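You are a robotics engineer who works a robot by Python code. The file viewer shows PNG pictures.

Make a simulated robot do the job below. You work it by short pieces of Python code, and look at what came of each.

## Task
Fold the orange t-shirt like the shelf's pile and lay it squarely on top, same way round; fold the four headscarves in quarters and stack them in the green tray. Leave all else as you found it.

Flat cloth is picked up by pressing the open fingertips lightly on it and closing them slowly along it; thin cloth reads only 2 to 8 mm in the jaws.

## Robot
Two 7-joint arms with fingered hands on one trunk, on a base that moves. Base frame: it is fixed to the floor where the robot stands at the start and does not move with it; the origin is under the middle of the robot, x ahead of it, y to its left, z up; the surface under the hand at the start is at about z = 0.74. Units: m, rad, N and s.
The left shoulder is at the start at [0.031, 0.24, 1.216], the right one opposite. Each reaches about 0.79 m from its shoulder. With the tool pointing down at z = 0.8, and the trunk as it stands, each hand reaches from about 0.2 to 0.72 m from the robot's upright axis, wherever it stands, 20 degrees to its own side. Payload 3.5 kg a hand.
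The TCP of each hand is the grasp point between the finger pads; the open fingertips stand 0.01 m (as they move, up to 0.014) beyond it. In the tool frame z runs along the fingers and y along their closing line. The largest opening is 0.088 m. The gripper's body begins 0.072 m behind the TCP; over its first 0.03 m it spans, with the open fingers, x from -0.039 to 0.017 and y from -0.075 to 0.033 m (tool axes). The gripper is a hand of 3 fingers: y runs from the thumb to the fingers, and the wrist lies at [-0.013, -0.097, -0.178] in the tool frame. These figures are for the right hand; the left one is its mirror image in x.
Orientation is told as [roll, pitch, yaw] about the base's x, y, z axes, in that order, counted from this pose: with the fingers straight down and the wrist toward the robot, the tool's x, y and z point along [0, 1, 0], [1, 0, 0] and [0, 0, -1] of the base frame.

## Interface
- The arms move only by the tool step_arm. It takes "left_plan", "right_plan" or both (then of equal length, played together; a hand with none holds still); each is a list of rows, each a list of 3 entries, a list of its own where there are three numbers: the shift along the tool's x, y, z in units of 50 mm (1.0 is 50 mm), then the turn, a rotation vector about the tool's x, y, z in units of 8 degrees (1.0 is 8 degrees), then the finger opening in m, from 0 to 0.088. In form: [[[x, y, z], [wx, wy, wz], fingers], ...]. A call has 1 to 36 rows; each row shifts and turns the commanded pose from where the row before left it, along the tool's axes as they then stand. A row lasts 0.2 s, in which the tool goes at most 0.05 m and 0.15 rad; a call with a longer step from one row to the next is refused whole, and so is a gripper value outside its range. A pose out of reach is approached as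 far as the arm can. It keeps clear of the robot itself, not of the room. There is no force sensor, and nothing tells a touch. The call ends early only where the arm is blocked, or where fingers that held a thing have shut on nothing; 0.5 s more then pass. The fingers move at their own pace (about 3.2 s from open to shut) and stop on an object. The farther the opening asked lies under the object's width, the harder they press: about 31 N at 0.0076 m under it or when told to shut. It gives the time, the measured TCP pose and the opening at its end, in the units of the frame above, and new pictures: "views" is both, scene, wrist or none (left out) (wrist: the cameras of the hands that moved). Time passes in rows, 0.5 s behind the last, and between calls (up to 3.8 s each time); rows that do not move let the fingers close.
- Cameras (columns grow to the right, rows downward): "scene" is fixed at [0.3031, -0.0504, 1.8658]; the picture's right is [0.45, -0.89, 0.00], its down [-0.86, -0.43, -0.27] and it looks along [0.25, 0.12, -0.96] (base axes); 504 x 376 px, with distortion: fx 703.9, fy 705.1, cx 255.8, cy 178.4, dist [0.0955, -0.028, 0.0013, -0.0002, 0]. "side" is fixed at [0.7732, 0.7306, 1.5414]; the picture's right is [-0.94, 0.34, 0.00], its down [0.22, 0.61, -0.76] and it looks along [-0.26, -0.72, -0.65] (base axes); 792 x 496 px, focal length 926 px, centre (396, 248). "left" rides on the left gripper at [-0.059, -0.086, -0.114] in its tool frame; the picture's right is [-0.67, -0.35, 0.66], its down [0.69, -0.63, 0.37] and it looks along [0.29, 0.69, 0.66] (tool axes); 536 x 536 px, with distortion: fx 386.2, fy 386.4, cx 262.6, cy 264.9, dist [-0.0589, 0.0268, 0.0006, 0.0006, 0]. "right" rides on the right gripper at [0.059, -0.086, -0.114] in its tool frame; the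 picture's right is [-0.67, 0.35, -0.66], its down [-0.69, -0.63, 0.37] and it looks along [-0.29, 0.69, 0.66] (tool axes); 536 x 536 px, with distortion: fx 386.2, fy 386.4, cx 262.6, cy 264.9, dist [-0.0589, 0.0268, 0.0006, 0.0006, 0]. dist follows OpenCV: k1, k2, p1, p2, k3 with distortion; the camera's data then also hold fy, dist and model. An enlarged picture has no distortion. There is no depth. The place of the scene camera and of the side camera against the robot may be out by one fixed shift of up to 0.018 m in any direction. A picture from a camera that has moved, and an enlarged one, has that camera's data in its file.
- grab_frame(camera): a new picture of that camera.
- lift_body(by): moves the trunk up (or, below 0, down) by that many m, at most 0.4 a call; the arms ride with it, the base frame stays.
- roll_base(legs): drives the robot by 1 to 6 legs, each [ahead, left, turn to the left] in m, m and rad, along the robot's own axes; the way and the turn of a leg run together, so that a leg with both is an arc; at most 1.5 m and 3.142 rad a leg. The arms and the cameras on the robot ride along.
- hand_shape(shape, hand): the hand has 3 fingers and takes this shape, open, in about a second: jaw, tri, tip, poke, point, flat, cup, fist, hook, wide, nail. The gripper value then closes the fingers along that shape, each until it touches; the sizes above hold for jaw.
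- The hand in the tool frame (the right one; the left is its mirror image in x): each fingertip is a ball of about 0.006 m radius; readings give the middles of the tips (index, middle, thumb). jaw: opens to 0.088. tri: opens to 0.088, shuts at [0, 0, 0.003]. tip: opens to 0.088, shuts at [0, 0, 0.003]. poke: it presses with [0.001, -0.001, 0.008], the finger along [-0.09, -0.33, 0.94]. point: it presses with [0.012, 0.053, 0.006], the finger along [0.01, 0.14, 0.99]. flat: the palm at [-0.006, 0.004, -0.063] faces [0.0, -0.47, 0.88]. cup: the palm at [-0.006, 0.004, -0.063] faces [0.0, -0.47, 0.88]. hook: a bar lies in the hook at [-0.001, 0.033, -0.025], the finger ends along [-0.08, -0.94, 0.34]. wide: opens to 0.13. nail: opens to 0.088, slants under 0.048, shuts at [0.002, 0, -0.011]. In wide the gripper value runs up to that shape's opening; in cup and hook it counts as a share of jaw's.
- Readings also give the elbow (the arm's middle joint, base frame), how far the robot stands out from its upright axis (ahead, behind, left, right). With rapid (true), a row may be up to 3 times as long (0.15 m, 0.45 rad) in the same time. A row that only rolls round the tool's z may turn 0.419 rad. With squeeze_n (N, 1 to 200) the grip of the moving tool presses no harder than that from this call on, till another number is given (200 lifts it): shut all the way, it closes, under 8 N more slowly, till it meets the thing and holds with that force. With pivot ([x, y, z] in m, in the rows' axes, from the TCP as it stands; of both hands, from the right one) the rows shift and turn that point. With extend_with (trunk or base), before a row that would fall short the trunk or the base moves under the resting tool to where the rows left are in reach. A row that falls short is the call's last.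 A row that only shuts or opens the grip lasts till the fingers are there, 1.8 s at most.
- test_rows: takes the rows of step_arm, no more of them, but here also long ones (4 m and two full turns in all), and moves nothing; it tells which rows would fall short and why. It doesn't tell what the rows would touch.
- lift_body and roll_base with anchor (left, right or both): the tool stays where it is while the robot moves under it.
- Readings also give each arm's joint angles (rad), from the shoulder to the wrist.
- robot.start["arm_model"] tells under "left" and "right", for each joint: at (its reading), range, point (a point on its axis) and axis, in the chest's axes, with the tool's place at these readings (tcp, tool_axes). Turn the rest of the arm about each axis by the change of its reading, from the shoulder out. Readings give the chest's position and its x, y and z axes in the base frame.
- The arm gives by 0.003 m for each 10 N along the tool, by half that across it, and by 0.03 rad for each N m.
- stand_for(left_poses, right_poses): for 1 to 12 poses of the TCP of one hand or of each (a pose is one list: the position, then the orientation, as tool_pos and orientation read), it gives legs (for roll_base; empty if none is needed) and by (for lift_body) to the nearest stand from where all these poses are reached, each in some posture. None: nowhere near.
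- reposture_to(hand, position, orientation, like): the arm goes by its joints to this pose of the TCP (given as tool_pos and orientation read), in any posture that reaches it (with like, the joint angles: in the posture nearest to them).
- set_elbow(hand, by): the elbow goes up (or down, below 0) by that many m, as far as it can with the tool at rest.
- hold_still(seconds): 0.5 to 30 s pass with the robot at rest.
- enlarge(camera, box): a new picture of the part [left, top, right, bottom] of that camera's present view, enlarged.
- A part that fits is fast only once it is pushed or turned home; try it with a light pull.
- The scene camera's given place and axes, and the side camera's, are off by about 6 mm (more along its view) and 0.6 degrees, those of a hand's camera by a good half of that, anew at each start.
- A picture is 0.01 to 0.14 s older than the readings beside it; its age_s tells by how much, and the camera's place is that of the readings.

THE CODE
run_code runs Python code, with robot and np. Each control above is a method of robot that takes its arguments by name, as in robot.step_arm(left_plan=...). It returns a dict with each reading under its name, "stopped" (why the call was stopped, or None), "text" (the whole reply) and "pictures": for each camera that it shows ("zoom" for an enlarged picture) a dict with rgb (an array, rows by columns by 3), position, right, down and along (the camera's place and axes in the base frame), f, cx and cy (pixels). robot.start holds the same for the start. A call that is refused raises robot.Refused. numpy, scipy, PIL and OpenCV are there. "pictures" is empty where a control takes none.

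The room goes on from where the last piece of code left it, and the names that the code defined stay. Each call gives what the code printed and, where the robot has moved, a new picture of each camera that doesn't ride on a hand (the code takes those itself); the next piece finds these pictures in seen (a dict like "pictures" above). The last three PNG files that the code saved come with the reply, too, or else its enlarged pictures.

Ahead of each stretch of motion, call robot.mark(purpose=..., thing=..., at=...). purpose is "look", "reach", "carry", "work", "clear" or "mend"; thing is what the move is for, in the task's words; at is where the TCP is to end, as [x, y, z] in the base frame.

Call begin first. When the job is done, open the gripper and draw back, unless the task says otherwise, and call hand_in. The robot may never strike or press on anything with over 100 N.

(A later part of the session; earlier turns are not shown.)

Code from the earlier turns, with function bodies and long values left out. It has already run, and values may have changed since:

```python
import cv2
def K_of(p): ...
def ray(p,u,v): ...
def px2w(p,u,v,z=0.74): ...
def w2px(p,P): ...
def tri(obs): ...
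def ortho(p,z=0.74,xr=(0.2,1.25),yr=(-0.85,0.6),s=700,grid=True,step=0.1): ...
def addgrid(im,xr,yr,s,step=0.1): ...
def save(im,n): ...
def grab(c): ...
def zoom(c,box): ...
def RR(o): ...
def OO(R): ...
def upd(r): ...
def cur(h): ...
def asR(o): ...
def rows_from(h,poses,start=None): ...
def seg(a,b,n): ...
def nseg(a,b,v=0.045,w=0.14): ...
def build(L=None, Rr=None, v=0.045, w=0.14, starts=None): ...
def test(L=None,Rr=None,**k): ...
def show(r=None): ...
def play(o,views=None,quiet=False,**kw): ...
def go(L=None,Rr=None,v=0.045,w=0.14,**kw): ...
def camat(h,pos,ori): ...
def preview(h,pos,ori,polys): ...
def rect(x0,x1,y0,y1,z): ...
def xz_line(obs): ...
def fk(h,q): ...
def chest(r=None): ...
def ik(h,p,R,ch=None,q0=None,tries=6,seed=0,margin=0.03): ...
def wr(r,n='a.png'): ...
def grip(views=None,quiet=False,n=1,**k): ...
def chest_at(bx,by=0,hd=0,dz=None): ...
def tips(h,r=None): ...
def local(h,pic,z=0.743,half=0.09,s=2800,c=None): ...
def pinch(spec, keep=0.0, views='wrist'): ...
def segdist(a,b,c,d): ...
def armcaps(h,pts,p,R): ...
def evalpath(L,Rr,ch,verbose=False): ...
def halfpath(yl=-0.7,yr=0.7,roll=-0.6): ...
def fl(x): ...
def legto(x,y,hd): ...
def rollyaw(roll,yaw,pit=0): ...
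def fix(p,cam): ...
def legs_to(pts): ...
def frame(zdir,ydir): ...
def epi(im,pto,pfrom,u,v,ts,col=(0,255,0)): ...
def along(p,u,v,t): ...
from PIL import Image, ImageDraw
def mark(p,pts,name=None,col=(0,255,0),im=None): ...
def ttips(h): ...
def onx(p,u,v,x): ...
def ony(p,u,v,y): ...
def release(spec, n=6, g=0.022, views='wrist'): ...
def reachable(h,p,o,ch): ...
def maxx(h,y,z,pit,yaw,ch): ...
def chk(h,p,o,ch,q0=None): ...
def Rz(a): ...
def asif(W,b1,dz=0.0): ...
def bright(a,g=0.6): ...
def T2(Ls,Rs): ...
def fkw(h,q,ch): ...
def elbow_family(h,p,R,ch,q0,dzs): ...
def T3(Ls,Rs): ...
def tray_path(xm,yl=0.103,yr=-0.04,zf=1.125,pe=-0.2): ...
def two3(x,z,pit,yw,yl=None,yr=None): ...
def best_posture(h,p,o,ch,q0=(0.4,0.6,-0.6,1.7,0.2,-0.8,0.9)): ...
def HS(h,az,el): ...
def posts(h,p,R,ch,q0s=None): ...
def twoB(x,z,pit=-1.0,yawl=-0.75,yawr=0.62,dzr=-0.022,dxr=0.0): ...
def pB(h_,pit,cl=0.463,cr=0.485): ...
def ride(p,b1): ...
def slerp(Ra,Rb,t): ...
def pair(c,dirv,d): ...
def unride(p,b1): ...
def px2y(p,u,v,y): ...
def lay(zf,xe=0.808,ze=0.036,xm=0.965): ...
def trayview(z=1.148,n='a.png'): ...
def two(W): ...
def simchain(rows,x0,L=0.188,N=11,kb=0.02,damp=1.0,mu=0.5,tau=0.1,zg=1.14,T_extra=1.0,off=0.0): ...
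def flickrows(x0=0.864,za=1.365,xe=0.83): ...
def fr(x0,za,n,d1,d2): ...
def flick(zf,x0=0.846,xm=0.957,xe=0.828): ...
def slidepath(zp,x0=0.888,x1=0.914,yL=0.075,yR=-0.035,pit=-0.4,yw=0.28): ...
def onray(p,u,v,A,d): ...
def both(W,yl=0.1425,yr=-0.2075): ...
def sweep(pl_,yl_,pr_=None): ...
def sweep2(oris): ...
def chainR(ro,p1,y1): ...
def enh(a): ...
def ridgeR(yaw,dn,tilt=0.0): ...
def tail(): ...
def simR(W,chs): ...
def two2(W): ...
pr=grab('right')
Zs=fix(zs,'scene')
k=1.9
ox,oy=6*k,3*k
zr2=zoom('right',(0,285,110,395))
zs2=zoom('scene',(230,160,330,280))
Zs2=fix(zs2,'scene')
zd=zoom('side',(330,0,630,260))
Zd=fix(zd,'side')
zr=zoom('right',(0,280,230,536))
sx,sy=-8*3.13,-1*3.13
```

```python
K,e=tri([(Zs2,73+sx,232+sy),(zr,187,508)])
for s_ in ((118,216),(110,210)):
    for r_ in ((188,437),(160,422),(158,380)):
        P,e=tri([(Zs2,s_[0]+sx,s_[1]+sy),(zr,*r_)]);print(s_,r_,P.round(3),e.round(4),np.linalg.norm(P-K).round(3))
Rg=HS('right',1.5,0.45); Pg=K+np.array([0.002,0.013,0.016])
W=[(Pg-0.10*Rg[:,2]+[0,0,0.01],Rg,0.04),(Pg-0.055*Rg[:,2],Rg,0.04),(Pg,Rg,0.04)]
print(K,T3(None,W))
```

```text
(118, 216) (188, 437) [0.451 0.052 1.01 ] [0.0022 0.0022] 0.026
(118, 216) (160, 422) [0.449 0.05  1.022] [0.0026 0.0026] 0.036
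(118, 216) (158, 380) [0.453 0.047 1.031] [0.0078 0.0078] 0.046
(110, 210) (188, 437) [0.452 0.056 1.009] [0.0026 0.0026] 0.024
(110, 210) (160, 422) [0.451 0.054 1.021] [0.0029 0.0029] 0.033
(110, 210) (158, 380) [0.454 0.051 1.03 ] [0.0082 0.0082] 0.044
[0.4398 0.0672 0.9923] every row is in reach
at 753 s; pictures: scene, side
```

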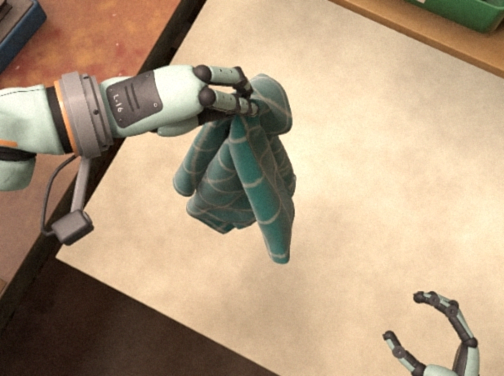

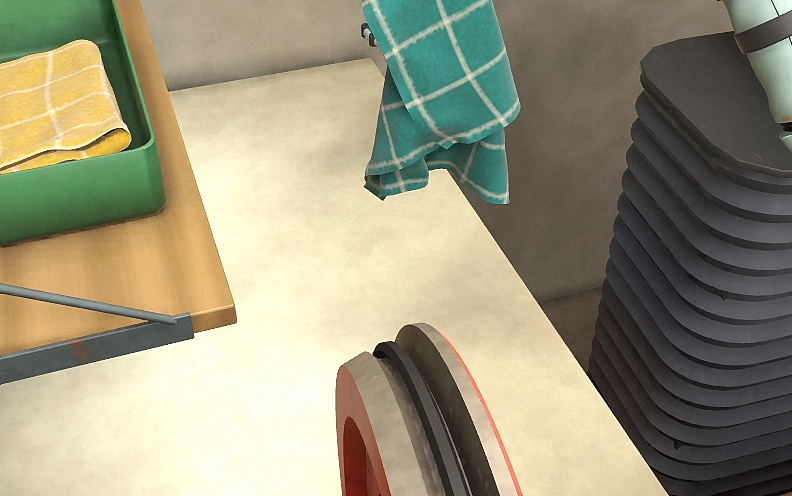

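```python
Rg=frame((0.18,0.78,0.58),(0.93,0.08,-0.35)); Pg=np.array([0.448,0.0735,1.010])
W=[(Pg-0.12*Rg[:,2]+[0,-0.02,0.035],slerp(cur('right')[1],Rg,0.6),0.04),(Pg-0.055*Rg[:,2],Rg,0.04)]
t=T3(None,W+[(Pg,Rg,0.04)]);print(t)
if t.startswith('every'):
    robot.mark(purpose='reach',thing='teal headscarf (a hanging corner)',at=[float(x) for x in Pg])
    r=go(None,W,v=0.035,w=0.12)
    zr3=zoom('right',(20,220,320,520)); save(bright(np.array(mark(zr3,[K,Pg,(0.451,0.053,1.01),(0.443,0.117,1.012)])),0.6),'a.png')
    zs3=zoom('scene',(190,180,310,300)); Zs3=fix(zs3,'scene'); save(bright(np.array(mark(Zs3,np.vstack([tips('right'),K]))),0.7),'b.png')
    zd3=zoom('side',(420,110,560,250)); Zd3=fix(zd3,'side'); save(bright(np.array(mark(Zd3,np.vstack([tips('right'),K]))),0.7),'c.png')
```

```text
every row is in reach
t 755.0 stopped None base [-0.037, -0.0394, -0.072] chest [-0.0408, -0.0351, 1.2158] travel [-0.291, 0.164]
  left [0.4999, 0.0618, 1.301] [0.009, -0.801, -0.806] w 0.0 elb [0.265, 0.371, 1.145] q [0.988, 0.895, -0.133, 2.004, 1.471, -1.189, 0.592]
  right [0.4385, 0.0326, 0.9776] [2.255, 0.379, 0.059] w 0.0398 elb [0.09, -0.29, 0.931] q [0.372, 0.101, -0.726, 1.422, 0.096, 0.298, 2.33]
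at 755 s; pictures: scene, side, a.png, b.png, c.png
```

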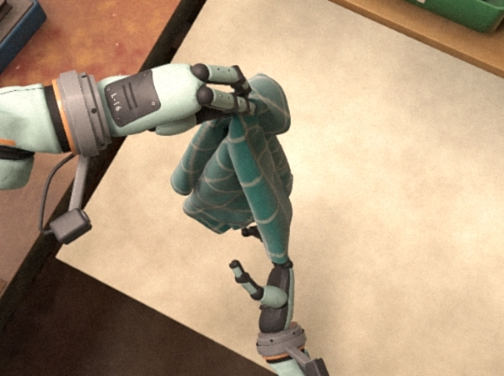

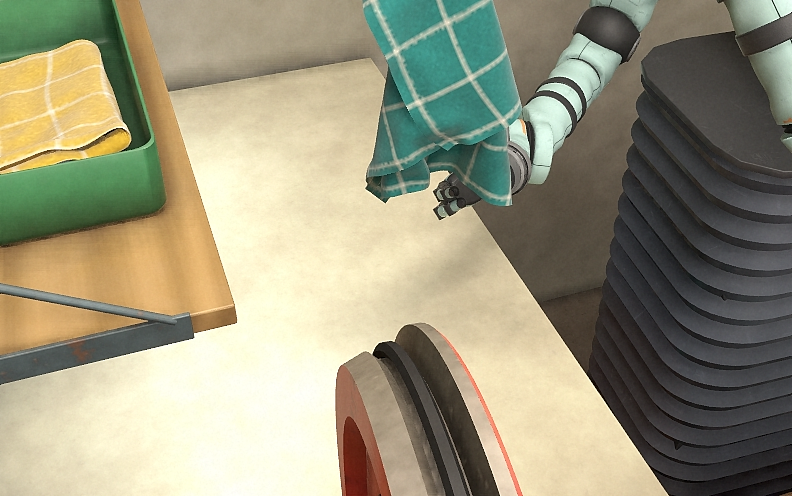

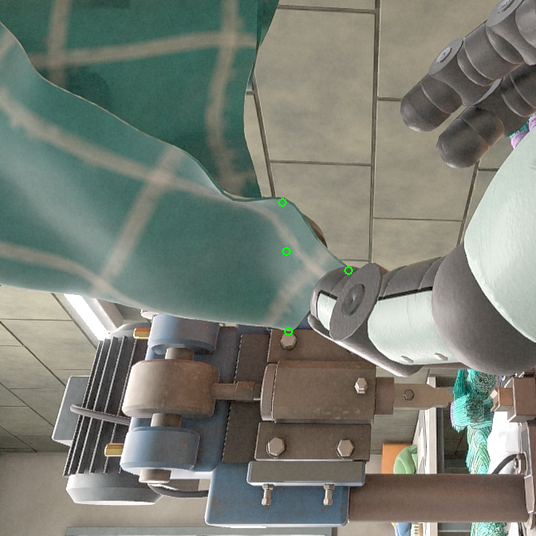

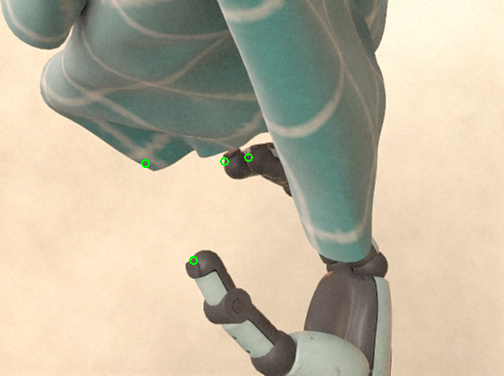

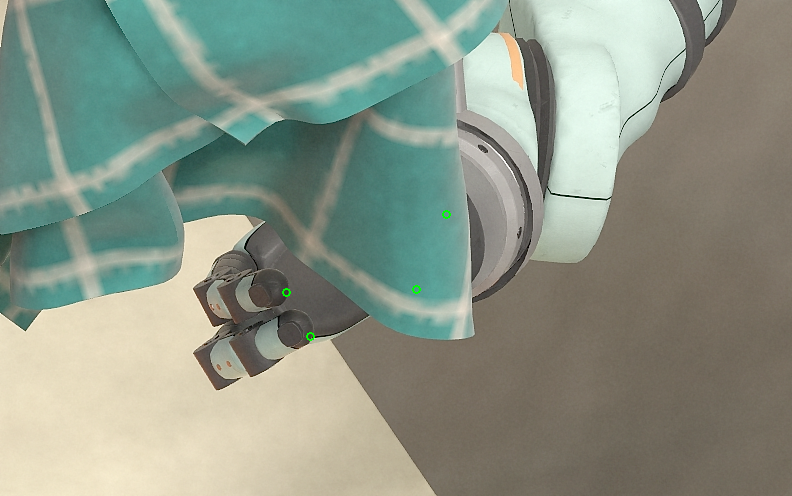

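```python
a=cur('right');w=(Pg,Rg,0.04)
ps=seg(a,w,5)+[w]+seg(w,(Pg,Rg,0.0),7)+[(Pg,Rg,0.0)]*3
r=play({'right':ps},views='wrist'); print(ttips('right'))
zr3=zoom('right',(100,220,380,500)); save(bright(zr3['rgb'],0.6),'a.png')
pl0,Rl0,_=cur('left'); Rr=cur('right')[1]
Rh=asR((0,-1.0,0.9)); Rl1=HS('left',-1.3,0.1)
Rw=[((0.45,0.01,1.07),slerp(Rr,Rh,0.25),0),((0.46,-0.08,1.19),slerp(Rr,Rh,0.55),0),((0.47,-0.10,1.31),slerp(Rr,Rh,0.85),0),((0.47,-0.08,1.39),Rh,0)]
Lw=[(pl0+[0,0.005,-0.02],Rl0,0.0),(pl0+[-0.005,0.03,-0.02],Rl0,0.04),((0.46,0.15,1.22),slerp(Rl0,Rl1,0.4),0.044),((0.43,0.17,1.08),Rl1,0.044)]
print(T3(Lw,Rw));print(evalpath(Lw,Rw,chest()),[np.linalg.norm(np.array(l[0])-np.array(r_[0])).round(3) for l,r_ in zip(Lw,Rw)],np.linalg.norm(pl0-Pg))
```

```text
t 760.6 stopped None base [-0.037, -0.0394, -0.072] chest [-0.0409, -0.0356, 1.2158] travel [-0.291, 0.164]
  left [0.4998, 0.0612, 1.3011] [0.009, -0.801, -0.808] w 0.0 elb [0.265, 0.371, 1.145] q [0.988, 0.895, -0.134, 2.004, 1.471, -1.187, 0.592]
  right [0.4481, 0.0713, 1.0093] [2.253, 0.372, 0.068] w 0.0 elb [0.106, -0.26, 0.938] q [0.429, 0.002, -0.709, 1.405, 0.119, 0.202, 2.311]
[[ 0.0065 -0.0003  0.0024]
 [-0.009   0.0023  0.0041]
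 [-0.002  -0.001   0.0009]]
every row is in reach
[(np.float64(0.0), np.float64(0.0), np.float64(0.174)), (np.float64(0.0), np.float64(0.0), np.float64(0.147)), (np.float64(0.0), np.float64(0.0), np.float64(0.216)), (np.float64(0.0), np.float64(0.0), np.float64(0.35))] [np.float64(0.224), np.float64(0.197), np.float64(0.266), np.float64(0.4)] 0.2959286062549546
at 762 s; pictures: scene, side, a.png
```

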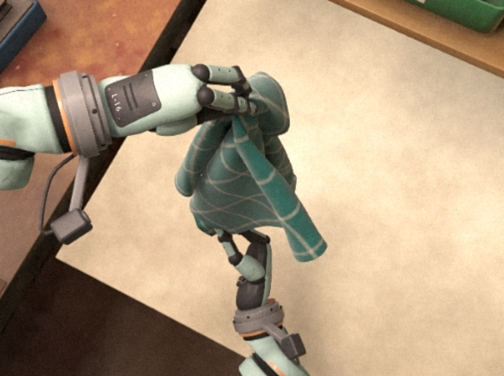

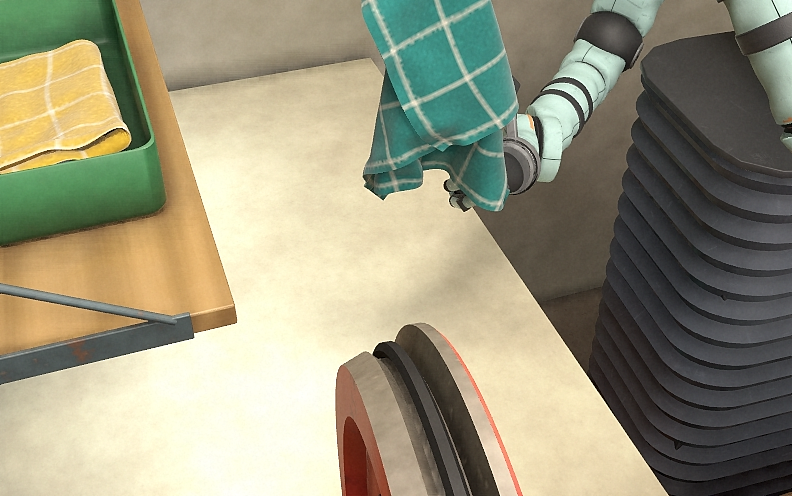

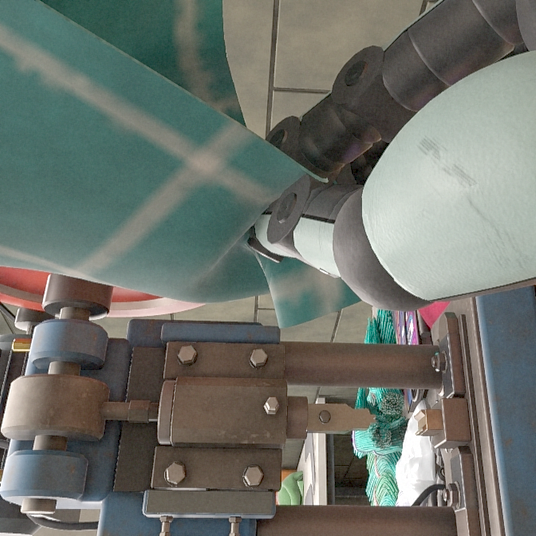

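```python
Rh=asR((0,-1.0,0.8))
Rw=[((0.452,-0.06,1.06),slerp(Rr,Rh,0.25),0),((0.46,-0.13,1.19),slerp(Rr,Rh,0.55),0),((0.47,-0.12,1.31),slerp(Rr,Rh,0.85),0),((0.48,-0.10,1.39),Rh,0)]
Lw=[(pl0+[0,0.0,-0.02],Rl0,0.0),(pl0+[-0.005,0.02,-0.025],Rl0,0.04),((0.46,0.14,1.22),slerp(Rl0,Rl1,0.4),0.044),((0.43,0.15,1.06),Rl1,0.044)]
t=T3(Lw,Rw);print(t,[np.linalg.norm(np.array(l[0])-np.array(r_[0])).round(3) for l,r_ in zip(Lw,Rw)])
if t.startswith('every'):
    robot.mark(purpose='work',thing='teal headscarf (hang it out from a corner)',at=[0.48,-0.10,1.39])
    o={'left':seg(cur('left'),Lw[0],5)+seg(Lw[0],Lw[1],7)+seg(Lw[1],Lw[2],5)+seg(Lw[2],Lw[3],7),
       'right':seg(cur('right'),Rw[0],5)+seg(Rw[0],Rw[1],7)+seg(Rw[1],Rw[2],5)+seg(Rw[2],Rw[3],7)}
    r=play(o)
```

```text
every row is in reach [np.float64(0.257), np.float64(0.231), np.float64(0.275), np.float64(0.417)]
t 772.6 stopped None base [-0.037, -0.0394, -0.072] chest [-0.0419, -0.0365, 1.2159] travel [-0.291, 0.164]
  left [0.4294, 0.1483, 1.0597] [-1.67, 0.005, 0.278] w 0.0433 elb [0.017, 0.317, 0.935] q [-0.044, 0.382, 0.148, 2.107, 1.635, -0.696, 0.929]
  right [0.4786, -0.0988, 1.3907] [0.0, -1.002, 0.794] w 0.0 elb [0.168, -0.478, 1.383] q [2.046, 1.258, -1.494, 1.922, 0.358, -0.241, 1.841]
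at 773 s; pictures: scene, side
```

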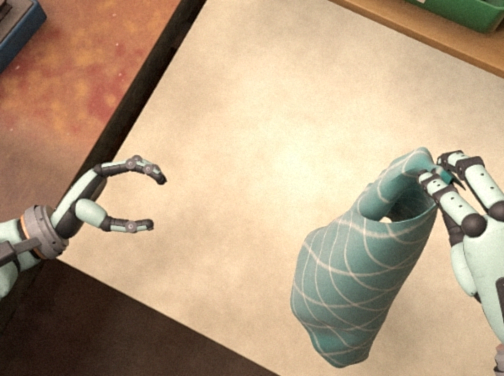

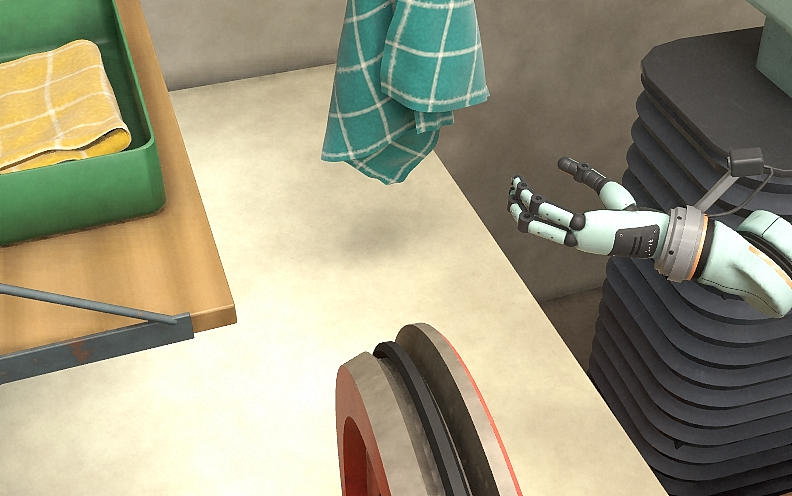

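```python
pr=grab('right'); pl=grab('left'); zd=zoom('side',(300,0,600,260)); zs=zoom('scene',(250,110,504,376))
save(bright(zs['rgb'],0.7),'a.png'); save(zd['rgb'],'b.png'); save(np.hstack([bright(pl['rgb'],0.7),bright(pr['rgb'],0.7)]),'c.png')
Zs=fix(zs,'scene');Zd=fix(zd,'side')
```

```text
at 776 s; pictures: a.png, b.png, c.png
```

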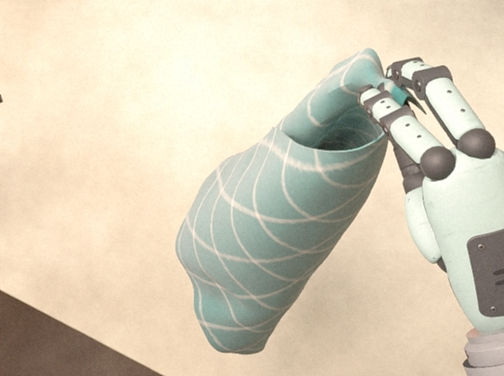

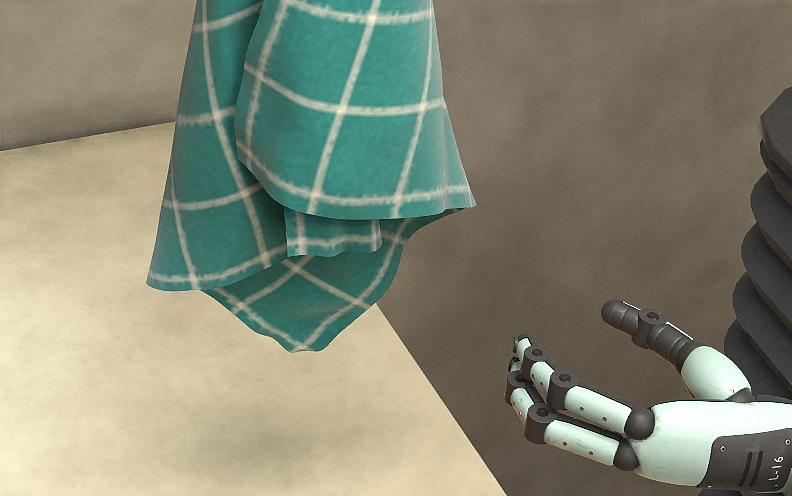

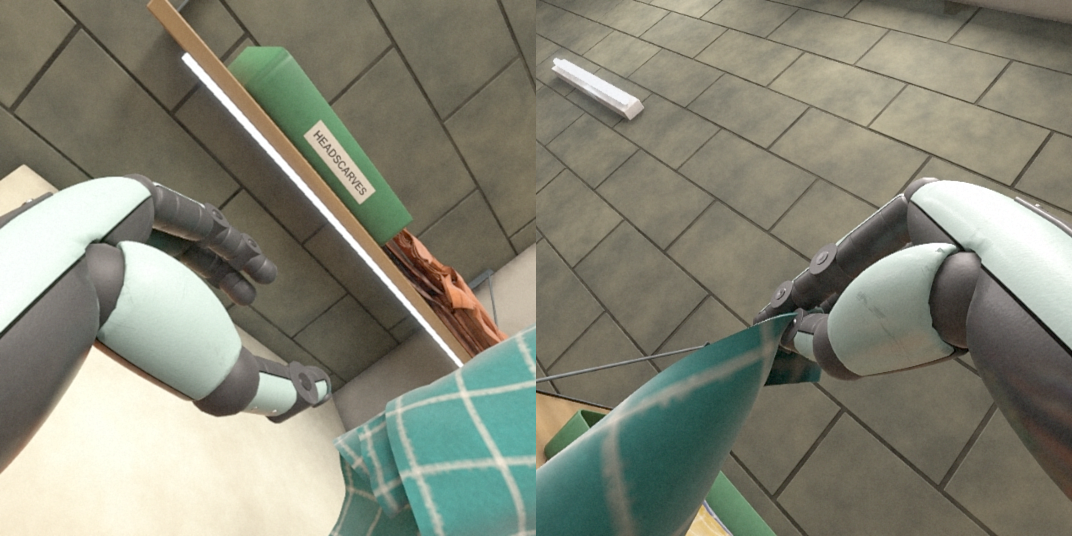

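```python
zl=zoom('left',(310,310,536,536)); save(bright(zl['rgb'],0.7),'a.png')
zd=zoom('side',(340,0,500,150)); Zd=fix(zd,'side'); save(bright(zd['rgb'],0.8),'b.png')
zs=zoom('scene',(280,140,450,376)); Zs=fix(zs,'scene'); save(bright(zs['rgb'],0.8),'c.png')
```

```text
at 776 s; pictures: a.png, b.png, c.png
```

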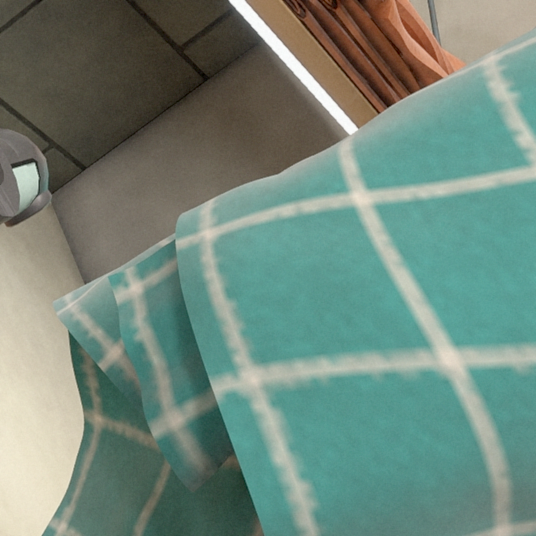

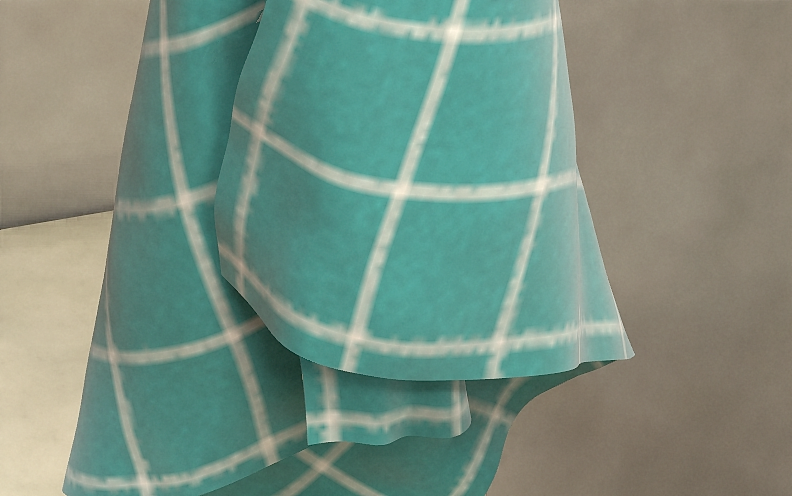

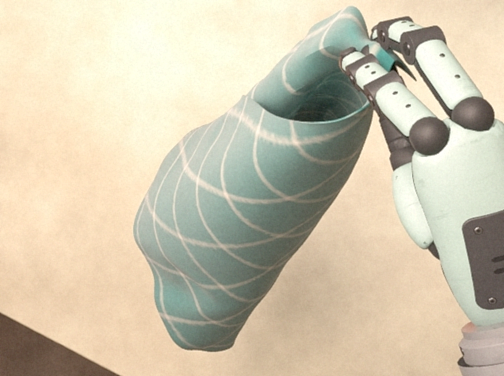

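```python
k=3.3;ox,oy=6*k,3*k;Q={}
for nm,d_,l_ in (('s1h0',(355,335),(207,232)),('s1h1',(400,190),(360,197)),('s2h0',(503,345),(250,378)),('s2h1',(540,187),(450,358)),('inner s?',(330,418),(133,285)),('inner2',(457,415),(168,422)),('far lobe',(143,487),(70,303))):
    P,e=tri([(Zd,d_[0]+ox,d_[1]+oy),(zl,*l_)]);Q[nm]=P;print(nm,P.round(3),e.round(4))
for nm,d_,ref,dd in (('s0h0',(240,262),'s1h0',0.046),('s0h1',(262,128),'s1h1',0.047),('corner',(221,272),'s1h0',0.053)):
    s=onray(Zd,d_[0]+ox,d_[1]+oy,Q[ref],dd);print(nm,s,w2px(zl,s).round(0).tolist())
for d_ in ((178,202),(232,340),(270,450),(110,355)):
    print(d_,[along(Zd,d_[0]+ox,d_[1]+oy,t).round(3).tolist() for t in (0.93,0.96,0.99)])
```

```text
s1h0 [ 0.491 -0.03   1.047] [0.0004 0.0004]
s1h1 [ 0.475 -0.034  1.092] [0.0009 0.0009]
s2h0 [ 0.444 -0.024  1.038] [0.0007 0.0007]
s2h1 [ 0.428 -0.036  1.084] [0.0013 0.0013]
inner s? [ 0.496 -0.038  1.014] [0.0005 0.0005]
inner2 [ 0.452 -0.038  1.005] [0.0004 0.0004]
far lobe [ 0.542 -0.093  0.965] [0.0018 0.0018]
s0h0 [array([ 0.526, -0.035,  1.077]), array([ 0.515, -0.068,  1.056])] [[233.0, 112.0], [244.0, 208.0]]
s0h1 [array([ 0.516, -0.043,  1.114]), array([ 0.508, -0.067,  1.101])] [[347.0, 80.0], [358.0, 151.0]]
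corner [array([ 0.534, -0.029,  1.078]), array([ 0.519, -0.075,  1.05 ])] [[217.0, 87.0], [234.0, 217.0]]
(178, 202) [[0.539, -0.053, 1.09], [0.531, -0.078, 1.075], [0.524, -0.103, 1.061]]
(232, 340) [[0.531, -0.028, 1.054], [0.523, -0.052, 1.039], [0.515, -0.077, 1.023]]
(270, 450) [[0.526, -0.008, 1.027], [0.518, -0.031, 1.01], [0.51, -0.055, 0.994]]
(110, 355) [[0.567, -0.037, 1.051], [0.56, -0.062, 1.036], [0.553, -0.086, 1.02]]
at 776 s; pictures: none, as the robot has not moved
```

```python
zr=zoom('right',(0,280,300,536)); save(bright(zr['rgb'],0.7),'a.png')
zs=zoom('scene',(335,140,465,250)); Zs=fix(zs,'scene'); save(bright(np.array(mark(Zs,tips('right'))),0.8),'b.png'); print(w2px(Zs,tips('right')).round(0),tips('right').round(3))
```

```text
[[290. 118.]
 [352.  67.]
 [339. 106.]] [[ 0.475 -0.093  1.389]
 [ 0.49  -0.1    1.392]
 [ 0.481 -0.101  1.392]]
at 776 s; pictures: a.png, b.png
```

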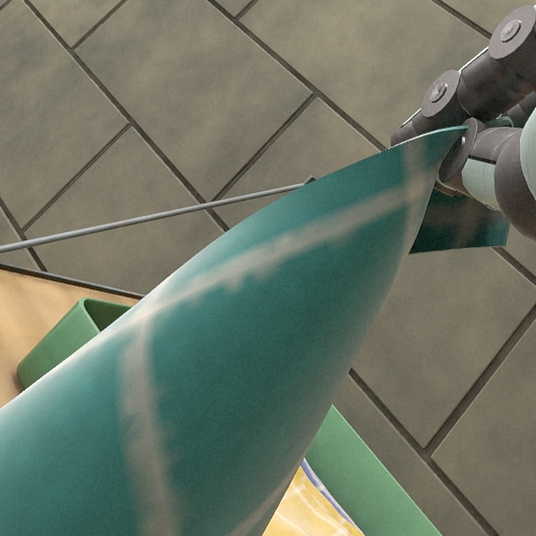

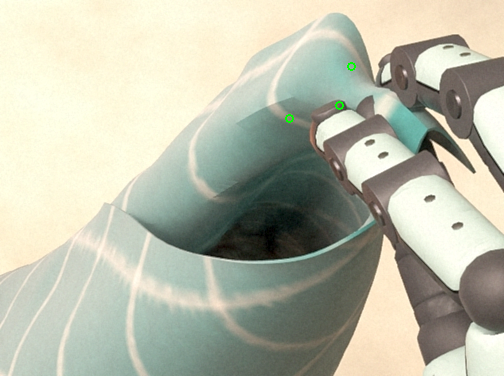

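```python
show()
sc=fix(grab('scene'),'scene'); sd=fix(grab('side'),'side'); pl=grab('left'); pr=grab('right')
W=Image.new('RGB',(1330,1040))
W.paste(Image.fromarray(sc['rgb']),(0,0));W.paste(Image.fromarray(sd['rgb']),(520,0));W.paste(Image.fromarray(pl['rgb']),(0,500));W.paste(Image.fromarray(pr['rgb']),(560,500))
W.save('a.png')
```

```text
t 772.6 stopped None base [-0.037, -0.0394, -0.072] chest [-0.0419, -0.0365, 1.2159] travel [-0.291, 0.164]
  left [0.4294, 0.1483, 1.0597] [-1.67, 0.005, 0.278] w 0.0433 elb [0.017, 0.317, 0.935] q [-0.044, 0.382, 0.148, 2.107, 1.635, -0.696, 0.929]
  right [0.4786, -0.0988, 1.3907] [0.0, -1.002, 0.794] w 0.0 elb [0.168, -0.478, 1.383] q [2.046, 1.258, -1.494, 1.922, 0.358, -0.241, 1.841]
at 776 s; pictures: a.png
```

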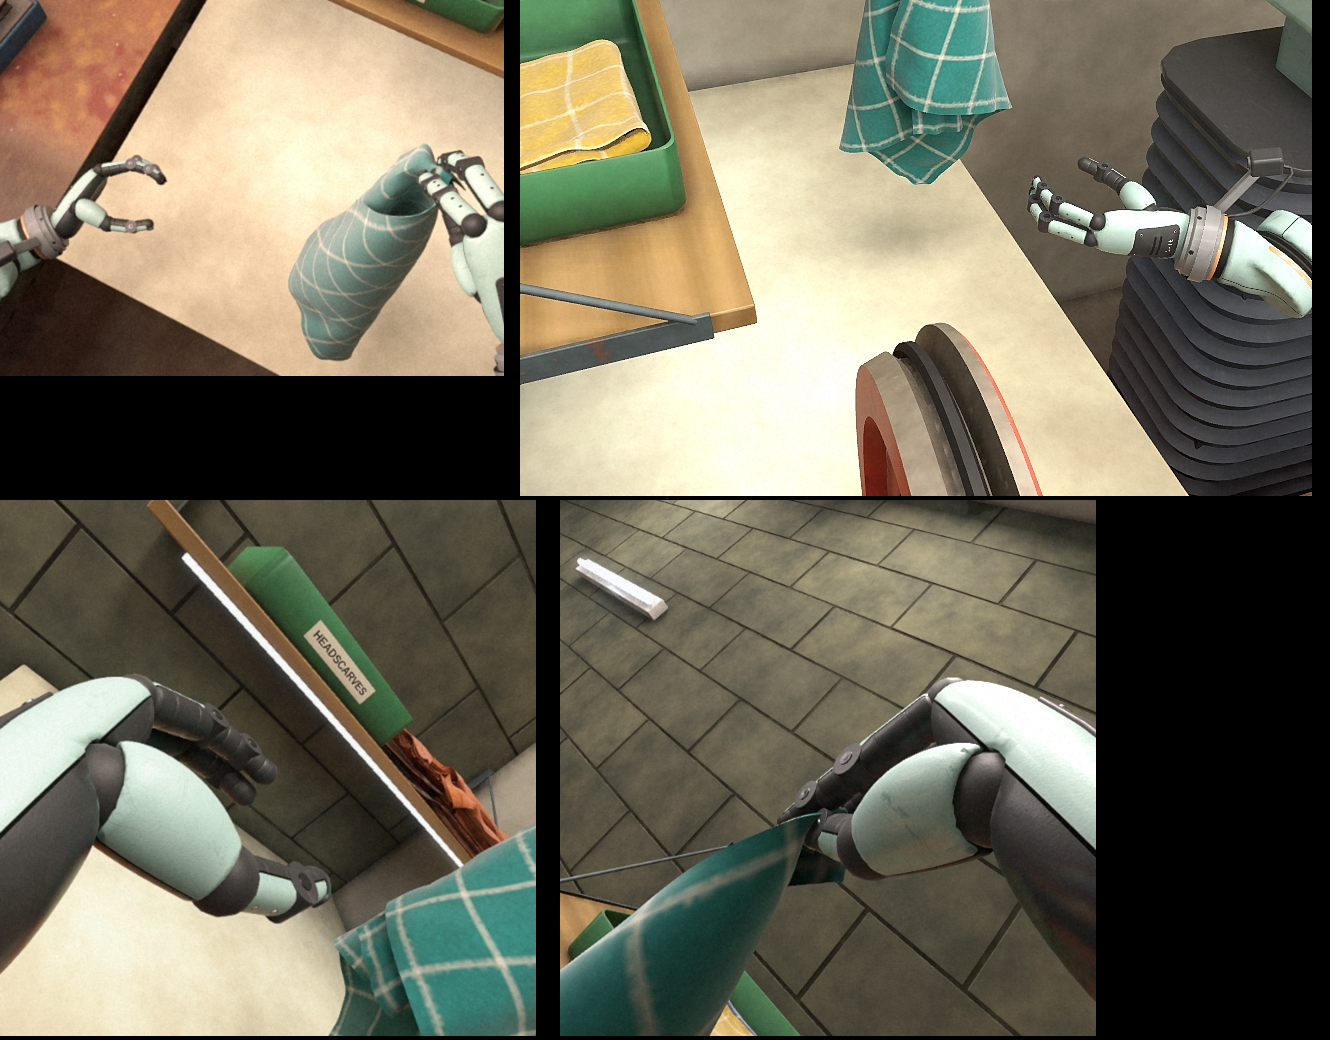

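```python
Z1=fix(zoom('scene',(270,120,490,370)),'scene'); Z2=fix(zoom('side',(290,0,520,200)),'side'); Z3=zoom('left',(300,300,536,536))
for i,z in enumerate((Z1,Z2,Z3)): print(z['rgb'].shape)
save(Z1['rgb'],'a.png');save(Z2['rgb'],'b.png');save(Z3['rgb'],'c.png')
```

```text
(376, 504, 3)
(496, 792, 3)
(536, 536, 3)
at 776 s; pictures: a.png, b.png, c.png
```

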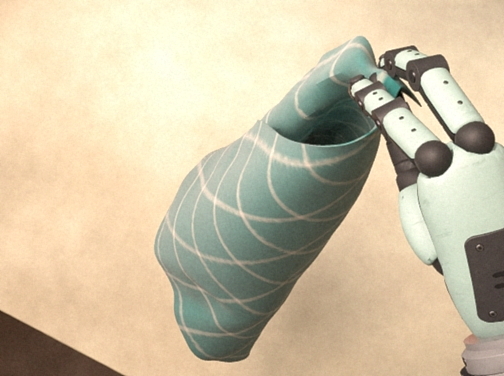

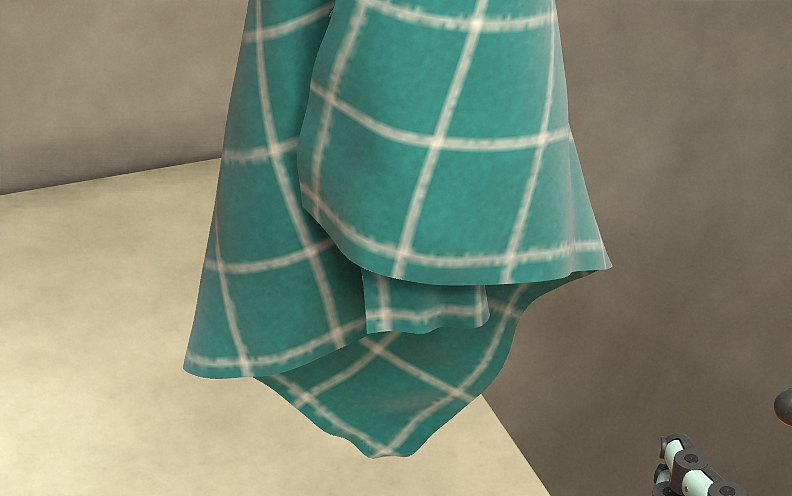

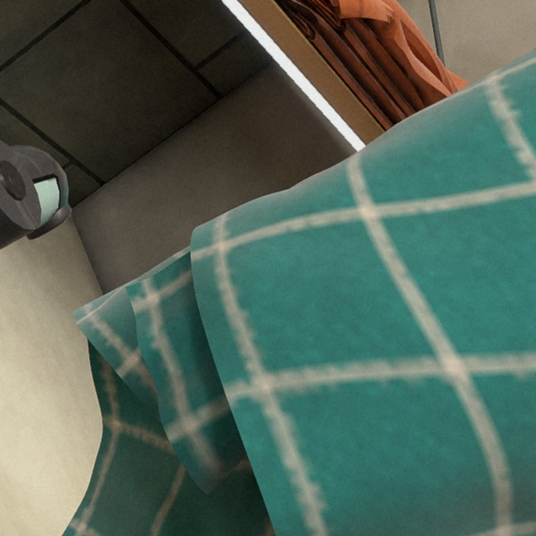

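```python
Zs=fix(zoom('scene',(335,140,465,250)),'scene'); zr=zoom('right',(0,290,300,536))
def up(a,k=2): return cv2.resize(a,None,fx=k,fy=k,interpolation=cv2.INTER_CUBIC)
save(up(Zs['rgb']),'a.png'); save(up(np.clip(zr['rgb'].astype(float)*1.8,0,255).astype(np.uint8),1.6),'b.png')
print(w2px(Zs,tips('right')), w2px(zr,tips('right')))
print(tips('right'))
```

```text
[[289.8671 118.4276]
 [351.8147  66.7616]
 [339.3394 105.9573]] [[421.8562 150.4693]
 [466.0482 179.7326]
 [461.9611 167.8989]]
[[ 0.4753 -0.0929  1.3892]
 [ 0.4903 -0.0997  1.3916]
 [ 0.4811 -0.1007  1.3923]]
at 776 s; pictures: a.png, b.png
```

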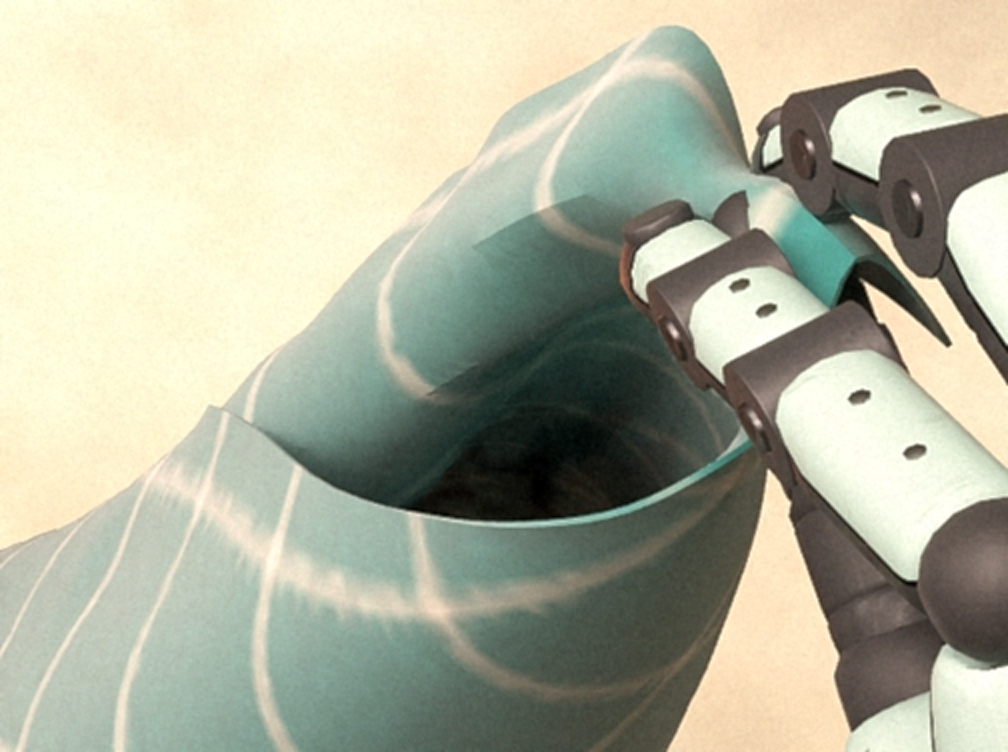

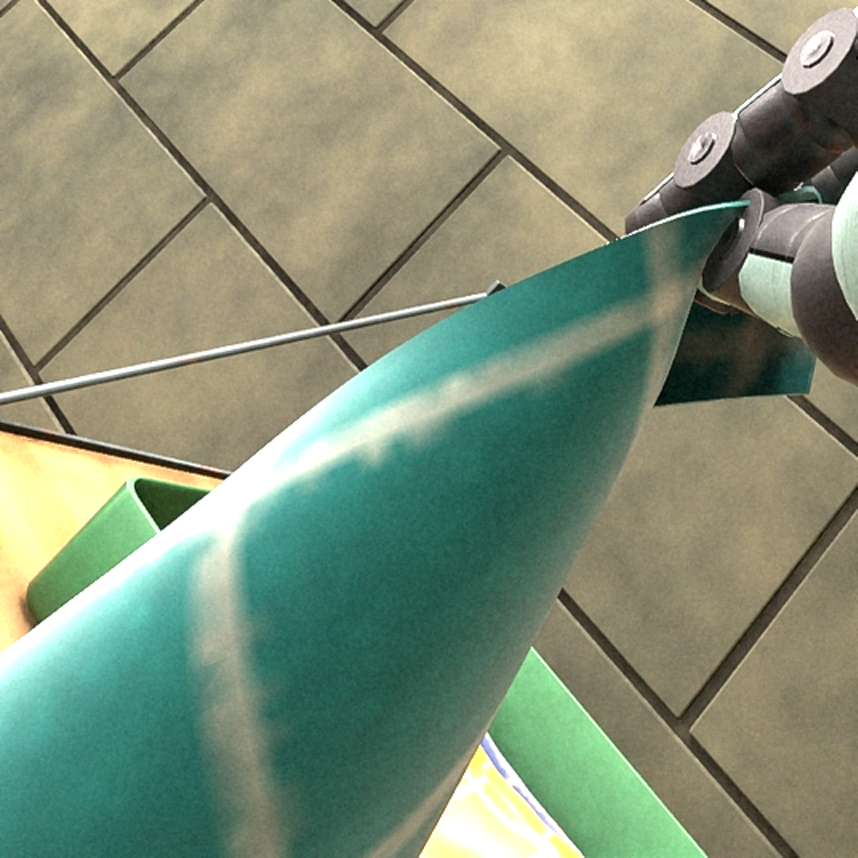

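```python
off=np.array([38,12])
def s2(u,v): return np.array([u,v])/2-off
P2,r=tri([(Zs,*s2(430,610)),(zr,228/1.6,520/1.6)]);print(P2.round(3),r.round(4))
P1,r=tri([(Zs,*s2(740,475)),(zr,668/1.6,305/1.6)]);print(P1.round(3),r.round(4), np.linalg.norm(P1-P2))
A=cur('right')[0]
d=np.linalg.norm(P1-P2)
print('rim k2',onray(Zs,*s2(413,512),P2,0.014))
prev=P2
for uv,e in (((268,560),(298,468)),((200,502),(224,410)),((148,478),None)):
    c=onray(Zs,*s2(*uv),prev,0.05);print(c); prev=c[1]
    if e: print('   rim',px2w(Zs,*s2(*e),z=prev[2]+0.004).round(3))
for z in (1.33,1.30,1.27): print(z,'gap centre',px2w(Zs,*s2(540,470),z=z).round(3),'inner roll edge',px2w(Zs,*s2(430,395),z=z).round(3),'rim',px2w(Zs,*s2(540,522),z=z).round(3))
```

```text
[ 0.446 -0.09   1.335] [0.0009 0.0009]
[ 0.459 -0.108  1.382] [0.0025 0.0025] 0.05280203636026755
rim k2 [array([ 0.453, -0.084,  1.345]), array([ 0.457, -0.084,  1.329])]
[array([ 0.432, -0.071,  1.379]), array([ 0.455, -0.073,  1.289])]
   rim [ 0.466 -0.071  1.293]
[array([ 0.445, -0.062,  1.337]), array([ 0.471, -0.063,  1.243])]
   rim [ 0.482 -0.06   1.247]
[array([ 0.458, -0.056,  1.291]), array([ 0.483, -0.055,  1.195])]
1.33 gap centre [ 0.468 -0.095  1.33 ] inner roll edge [ 0.47 -0.08  1.33] rim [ 0.462 -0.098  1.33 ]
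1.3 gap centre [ 0.477 -0.097  1.3  ] inner roll edge [ 0.48  -0.082  1.3  ] rim [ 0.471 -0.1    1.3  ]
1.27 gap centre [ 0.487 -0.099  1.27 ] inner roll edge [ 0.489 -0.083  1.27 ] rim [ 0.48  -0.102  1.27 ]
at 776 s; pictures: none, as the robot has not moved
```

```python
def byf(F,R,g): return np.array(F,float)-R[:,1]*(g/2+0.006)-R[:,2]*0.003
for az in (-1.8,-2.0,-2.2):
    R=HS('left',az,0.0); g=0.034
    Lw=[(byf((0.478,-0.045,1.328),R,g),R,g),(byf((0.467,-0.098,1.328),R,g),R,g),(byf((0.475,-0.072,1.24),R,g),R,g),(byf((0.495,-0.05,1.075),R,g),R,g)]
    print(az,T3(Lw,None))
```

```text
-1.8 every row is in reach
-2.0 every row is in reach
-2.2 every row is in reach
at 776 s; pictures: scene, side
```

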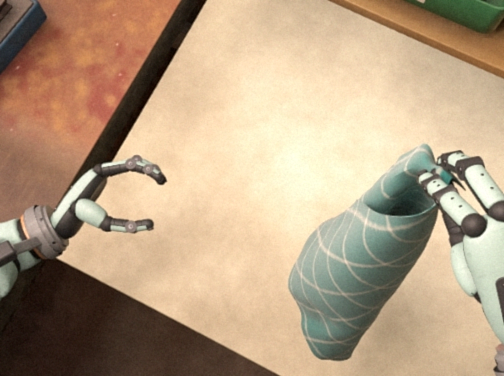

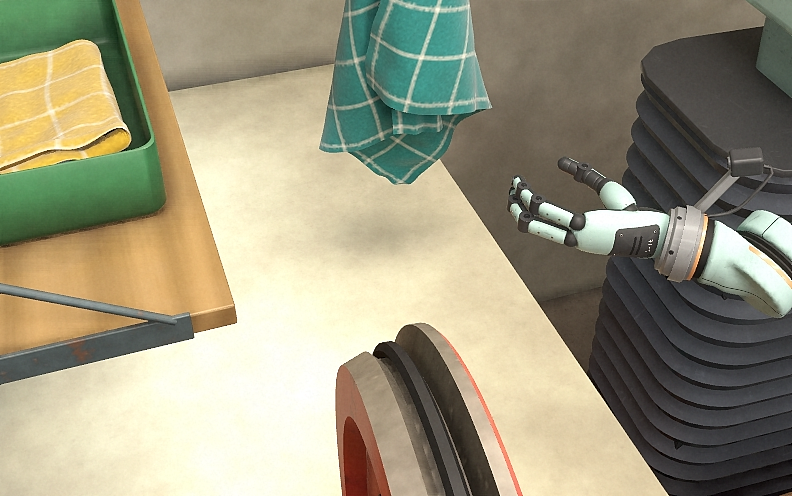

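```python
R=HS('left',-2.0,0.0); g=0.034
p0=byf((0.480,-0.045,1.325),R,g)
robot.mark(purpose='reach',thing='edge of the fourth (teal) headscarf',at=[float(x) for x in p0])
mid=(np.array([0.46,0.05,1.22]),slerp(cur('left')[1],R,0.65),g)
r=go([mid,(p0,R,g)],None,v=0.035,w=0.12,views='wrist')
pl=grab('left'); Zs=fix(zoom('scene',(300,110,480,260)),'scene')
save(pl['rgb'],'a.png'); save(up(Zs['rgb']),'b.png'); save(grab('right')['rgb'],'c.png')
print(tips('left'))
```

```text
t 778.7 stopped None base [-0.037, -0.0394, -0.072] chest [-0.0403, -0.0367, 1.2155] travel [-0.291, 0.164]
  left [0.459, -0.0322, 1.3259] [-1.571, -0.005, -0.435] w 0.0326 elb [0.291, 0.307, 1.114] q [1.023, 0.649, -0.188, 1.742, 2.037, -1.089, 1.443]
  right [0.4785, -0.0988, 1.3906] [0.0, -1.002, 0.794] w 0.0 elb [0.167, -0.478, 1.3839] q [2.051, 1.262, -1.496, 1.927, 0.361, -0.243, 1.841]
[[ 0.478  -0.0463  1.3313]
 [ 0.4782 -0.0444  1.3166]
 [ 0.4364 -0.0243  1.325 ]]
at 779 s; pictures: scene, side, a.png, b.png, c.png
```

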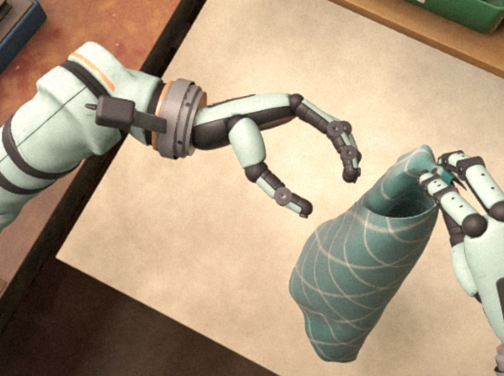

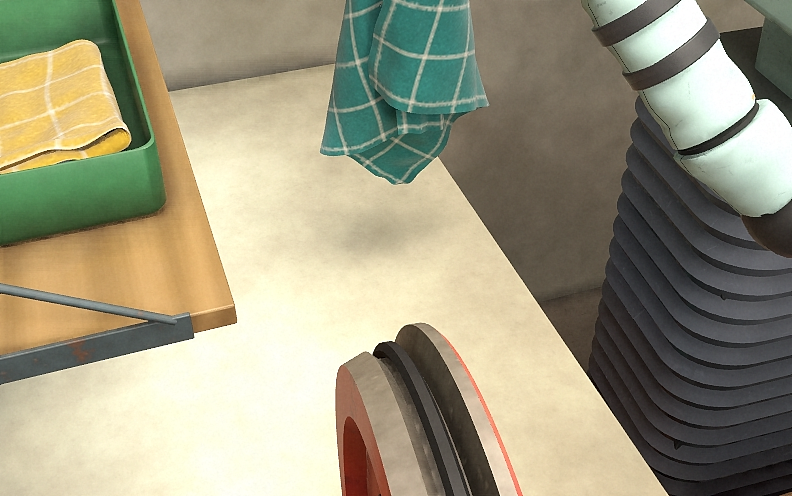

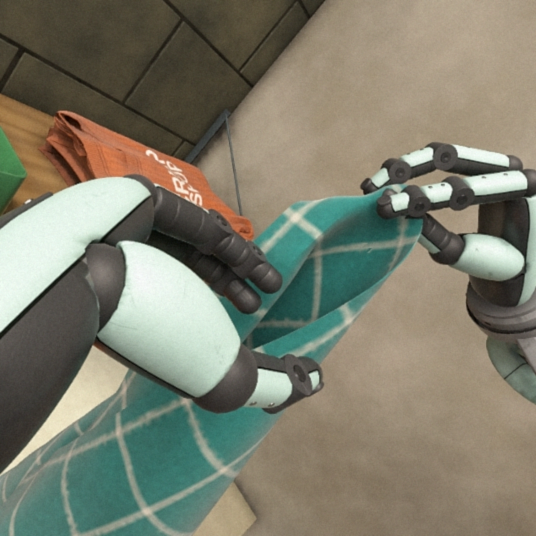

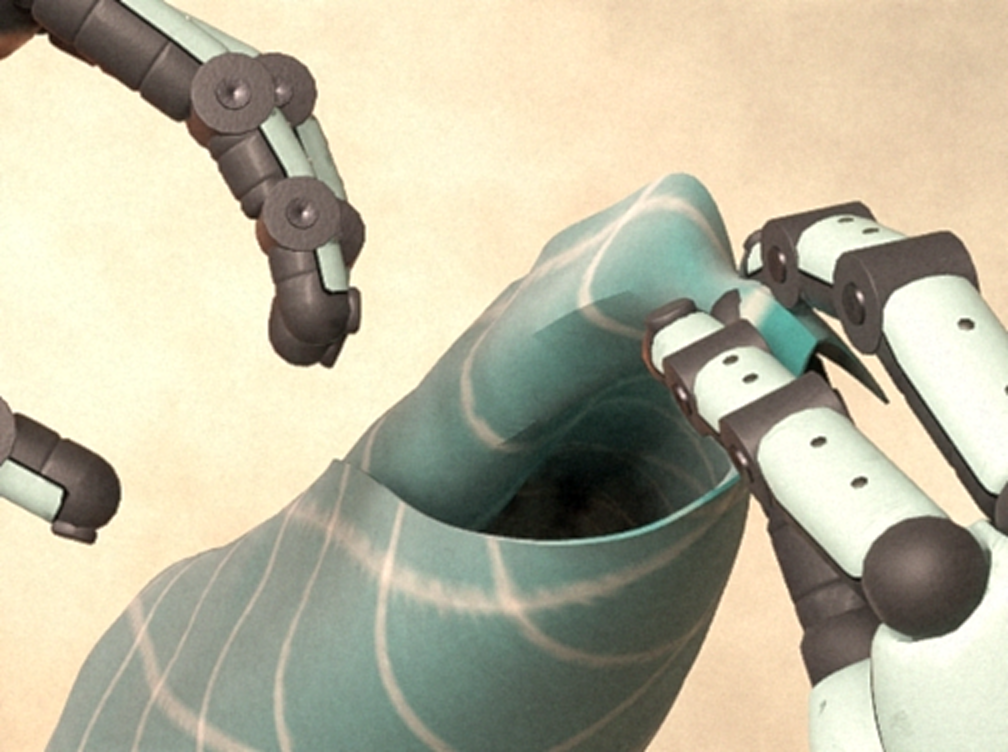

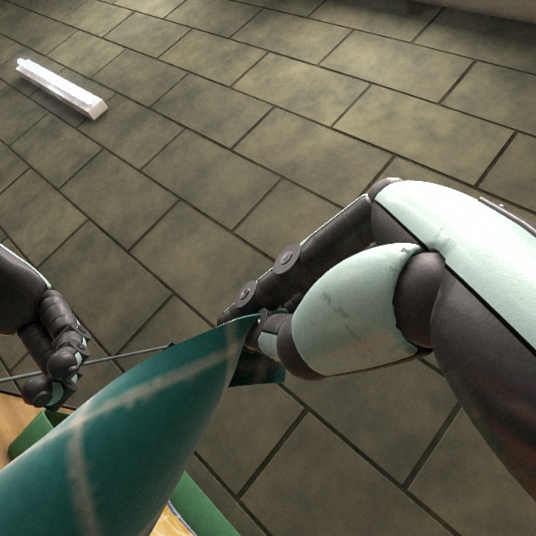

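```python
tl=tips('left'); pp=w2px(Zs,tl)*2; print(pp, w2px(pl,tl), w2px(pl,tips('right')))
off=(np.array([318,325])-pp[0])/2; print(off)
def s2(u,v): return np.array([u,v])/2-off
for a,b,n in (((510,603),(349,319),'x k2'),((490,537),(340,306),'rim k2'),((400,503),(258,347),'rim k3'),((500,445),(318,252),'roll')):
    P,r=tri([(Zs,*s2(*a)),(pl,*b)]);print(n,P.round(3),r.round(4))
for z in (1.34,1.325): print(z,px2w(Zs,*s2(560,490),z=z).round(3),px2w(Zs,*s2(470,490),z=z).round(3),px2w(Zs,*s2(620,480),z=z).round(3))
```

```text
[[268.0812 284.1972]
 [247.215  304.5977]
 [ 25.1939 461.5737]] [[272.9061 289.2858]
 [248.4652 311.1343]
 [305.4548 387.6105]] [[392.8712 217.4832]
 [377.9711 197.2531]
 [391.5901 208.2084]]
[24.9594 20.4014]
x k2 [ 0.451 -0.091  1.338] [0.0016 0.0016]
rim k2 [ 0.458 -0.084  1.34 ] [0.0014 0.0014]
rim k3 [ 0.469 -0.07   1.297] [0.001 0.001]
roll [ 0.476 -0.077  1.35 ] [0.0089 0.0089]
1.34 [ 0.468 -0.091  1.34 ] [ 0.462 -0.078  1.34 ] [ 0.473 -0.098  1.34 ]
1.325 [ 0.473 -0.092  1.325] [ 0.466 -0.079  1.325] [ 0.478 -0.099  1.325]
at 779 s; pictures: none, as the robot has not moved
```

```python
R=HS('left',-2.0,0.0); g=0.034
Lw=[(byf((0.474,-0.075,1.335),R,g),R,g,0.015),(byf((0.468,-0.103,1.333),R,g),R,g,0.012),(byf((0.466,-0.098,1.30),R,g),R,g,0.015),(byf((0.468,-0.085,1.25),R,g),R,g,0.018)]
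robot.mark(purpose='reach',thing='edge of the fourth (teal) headscarf, sliding down to its corner',at=[float(x) for x in Lw[-1][0]])
r=go(Lw,None,views='wrist')
pl=grab('left'); Zs=fix(zoom('scene',(270,130,480,330)),'scene')
save(pl['rgb'],'a.png'); save(up(Zs['rgb']),'b.png')
print(tips('left'))
```

```text
t 781.9 stopped None base [-0.037, -0.0394, -0.072] chest [-0.0403, -0.0369, 1.2157] travel [-0.291, 0.164]
  left [0.4489, -0.0729, 1.2489] [-1.566, 0.002, -0.424] w 0.0326 elb [0.271, 0.289, 1.062] q [0.878, 0.539, -0.274, 1.815, 1.861, -0.981, 1.367]
  right [0.479, -0.0988, 1.391] [0.0, -1.002, 0.794] w 0.0 elb [0.167, -0.478, 1.3839] q [2.051, 1.26, -1.497, 1.923, 0.361, -0.243, 1.841]
[[ 0.4681 -0.0868  1.2541]
 [ 0.4682 -0.0848  1.2394]
 [ 0.4262 -0.0653  1.2481]]
at 783 s; pictures: scene, side, a.png, b.png
```

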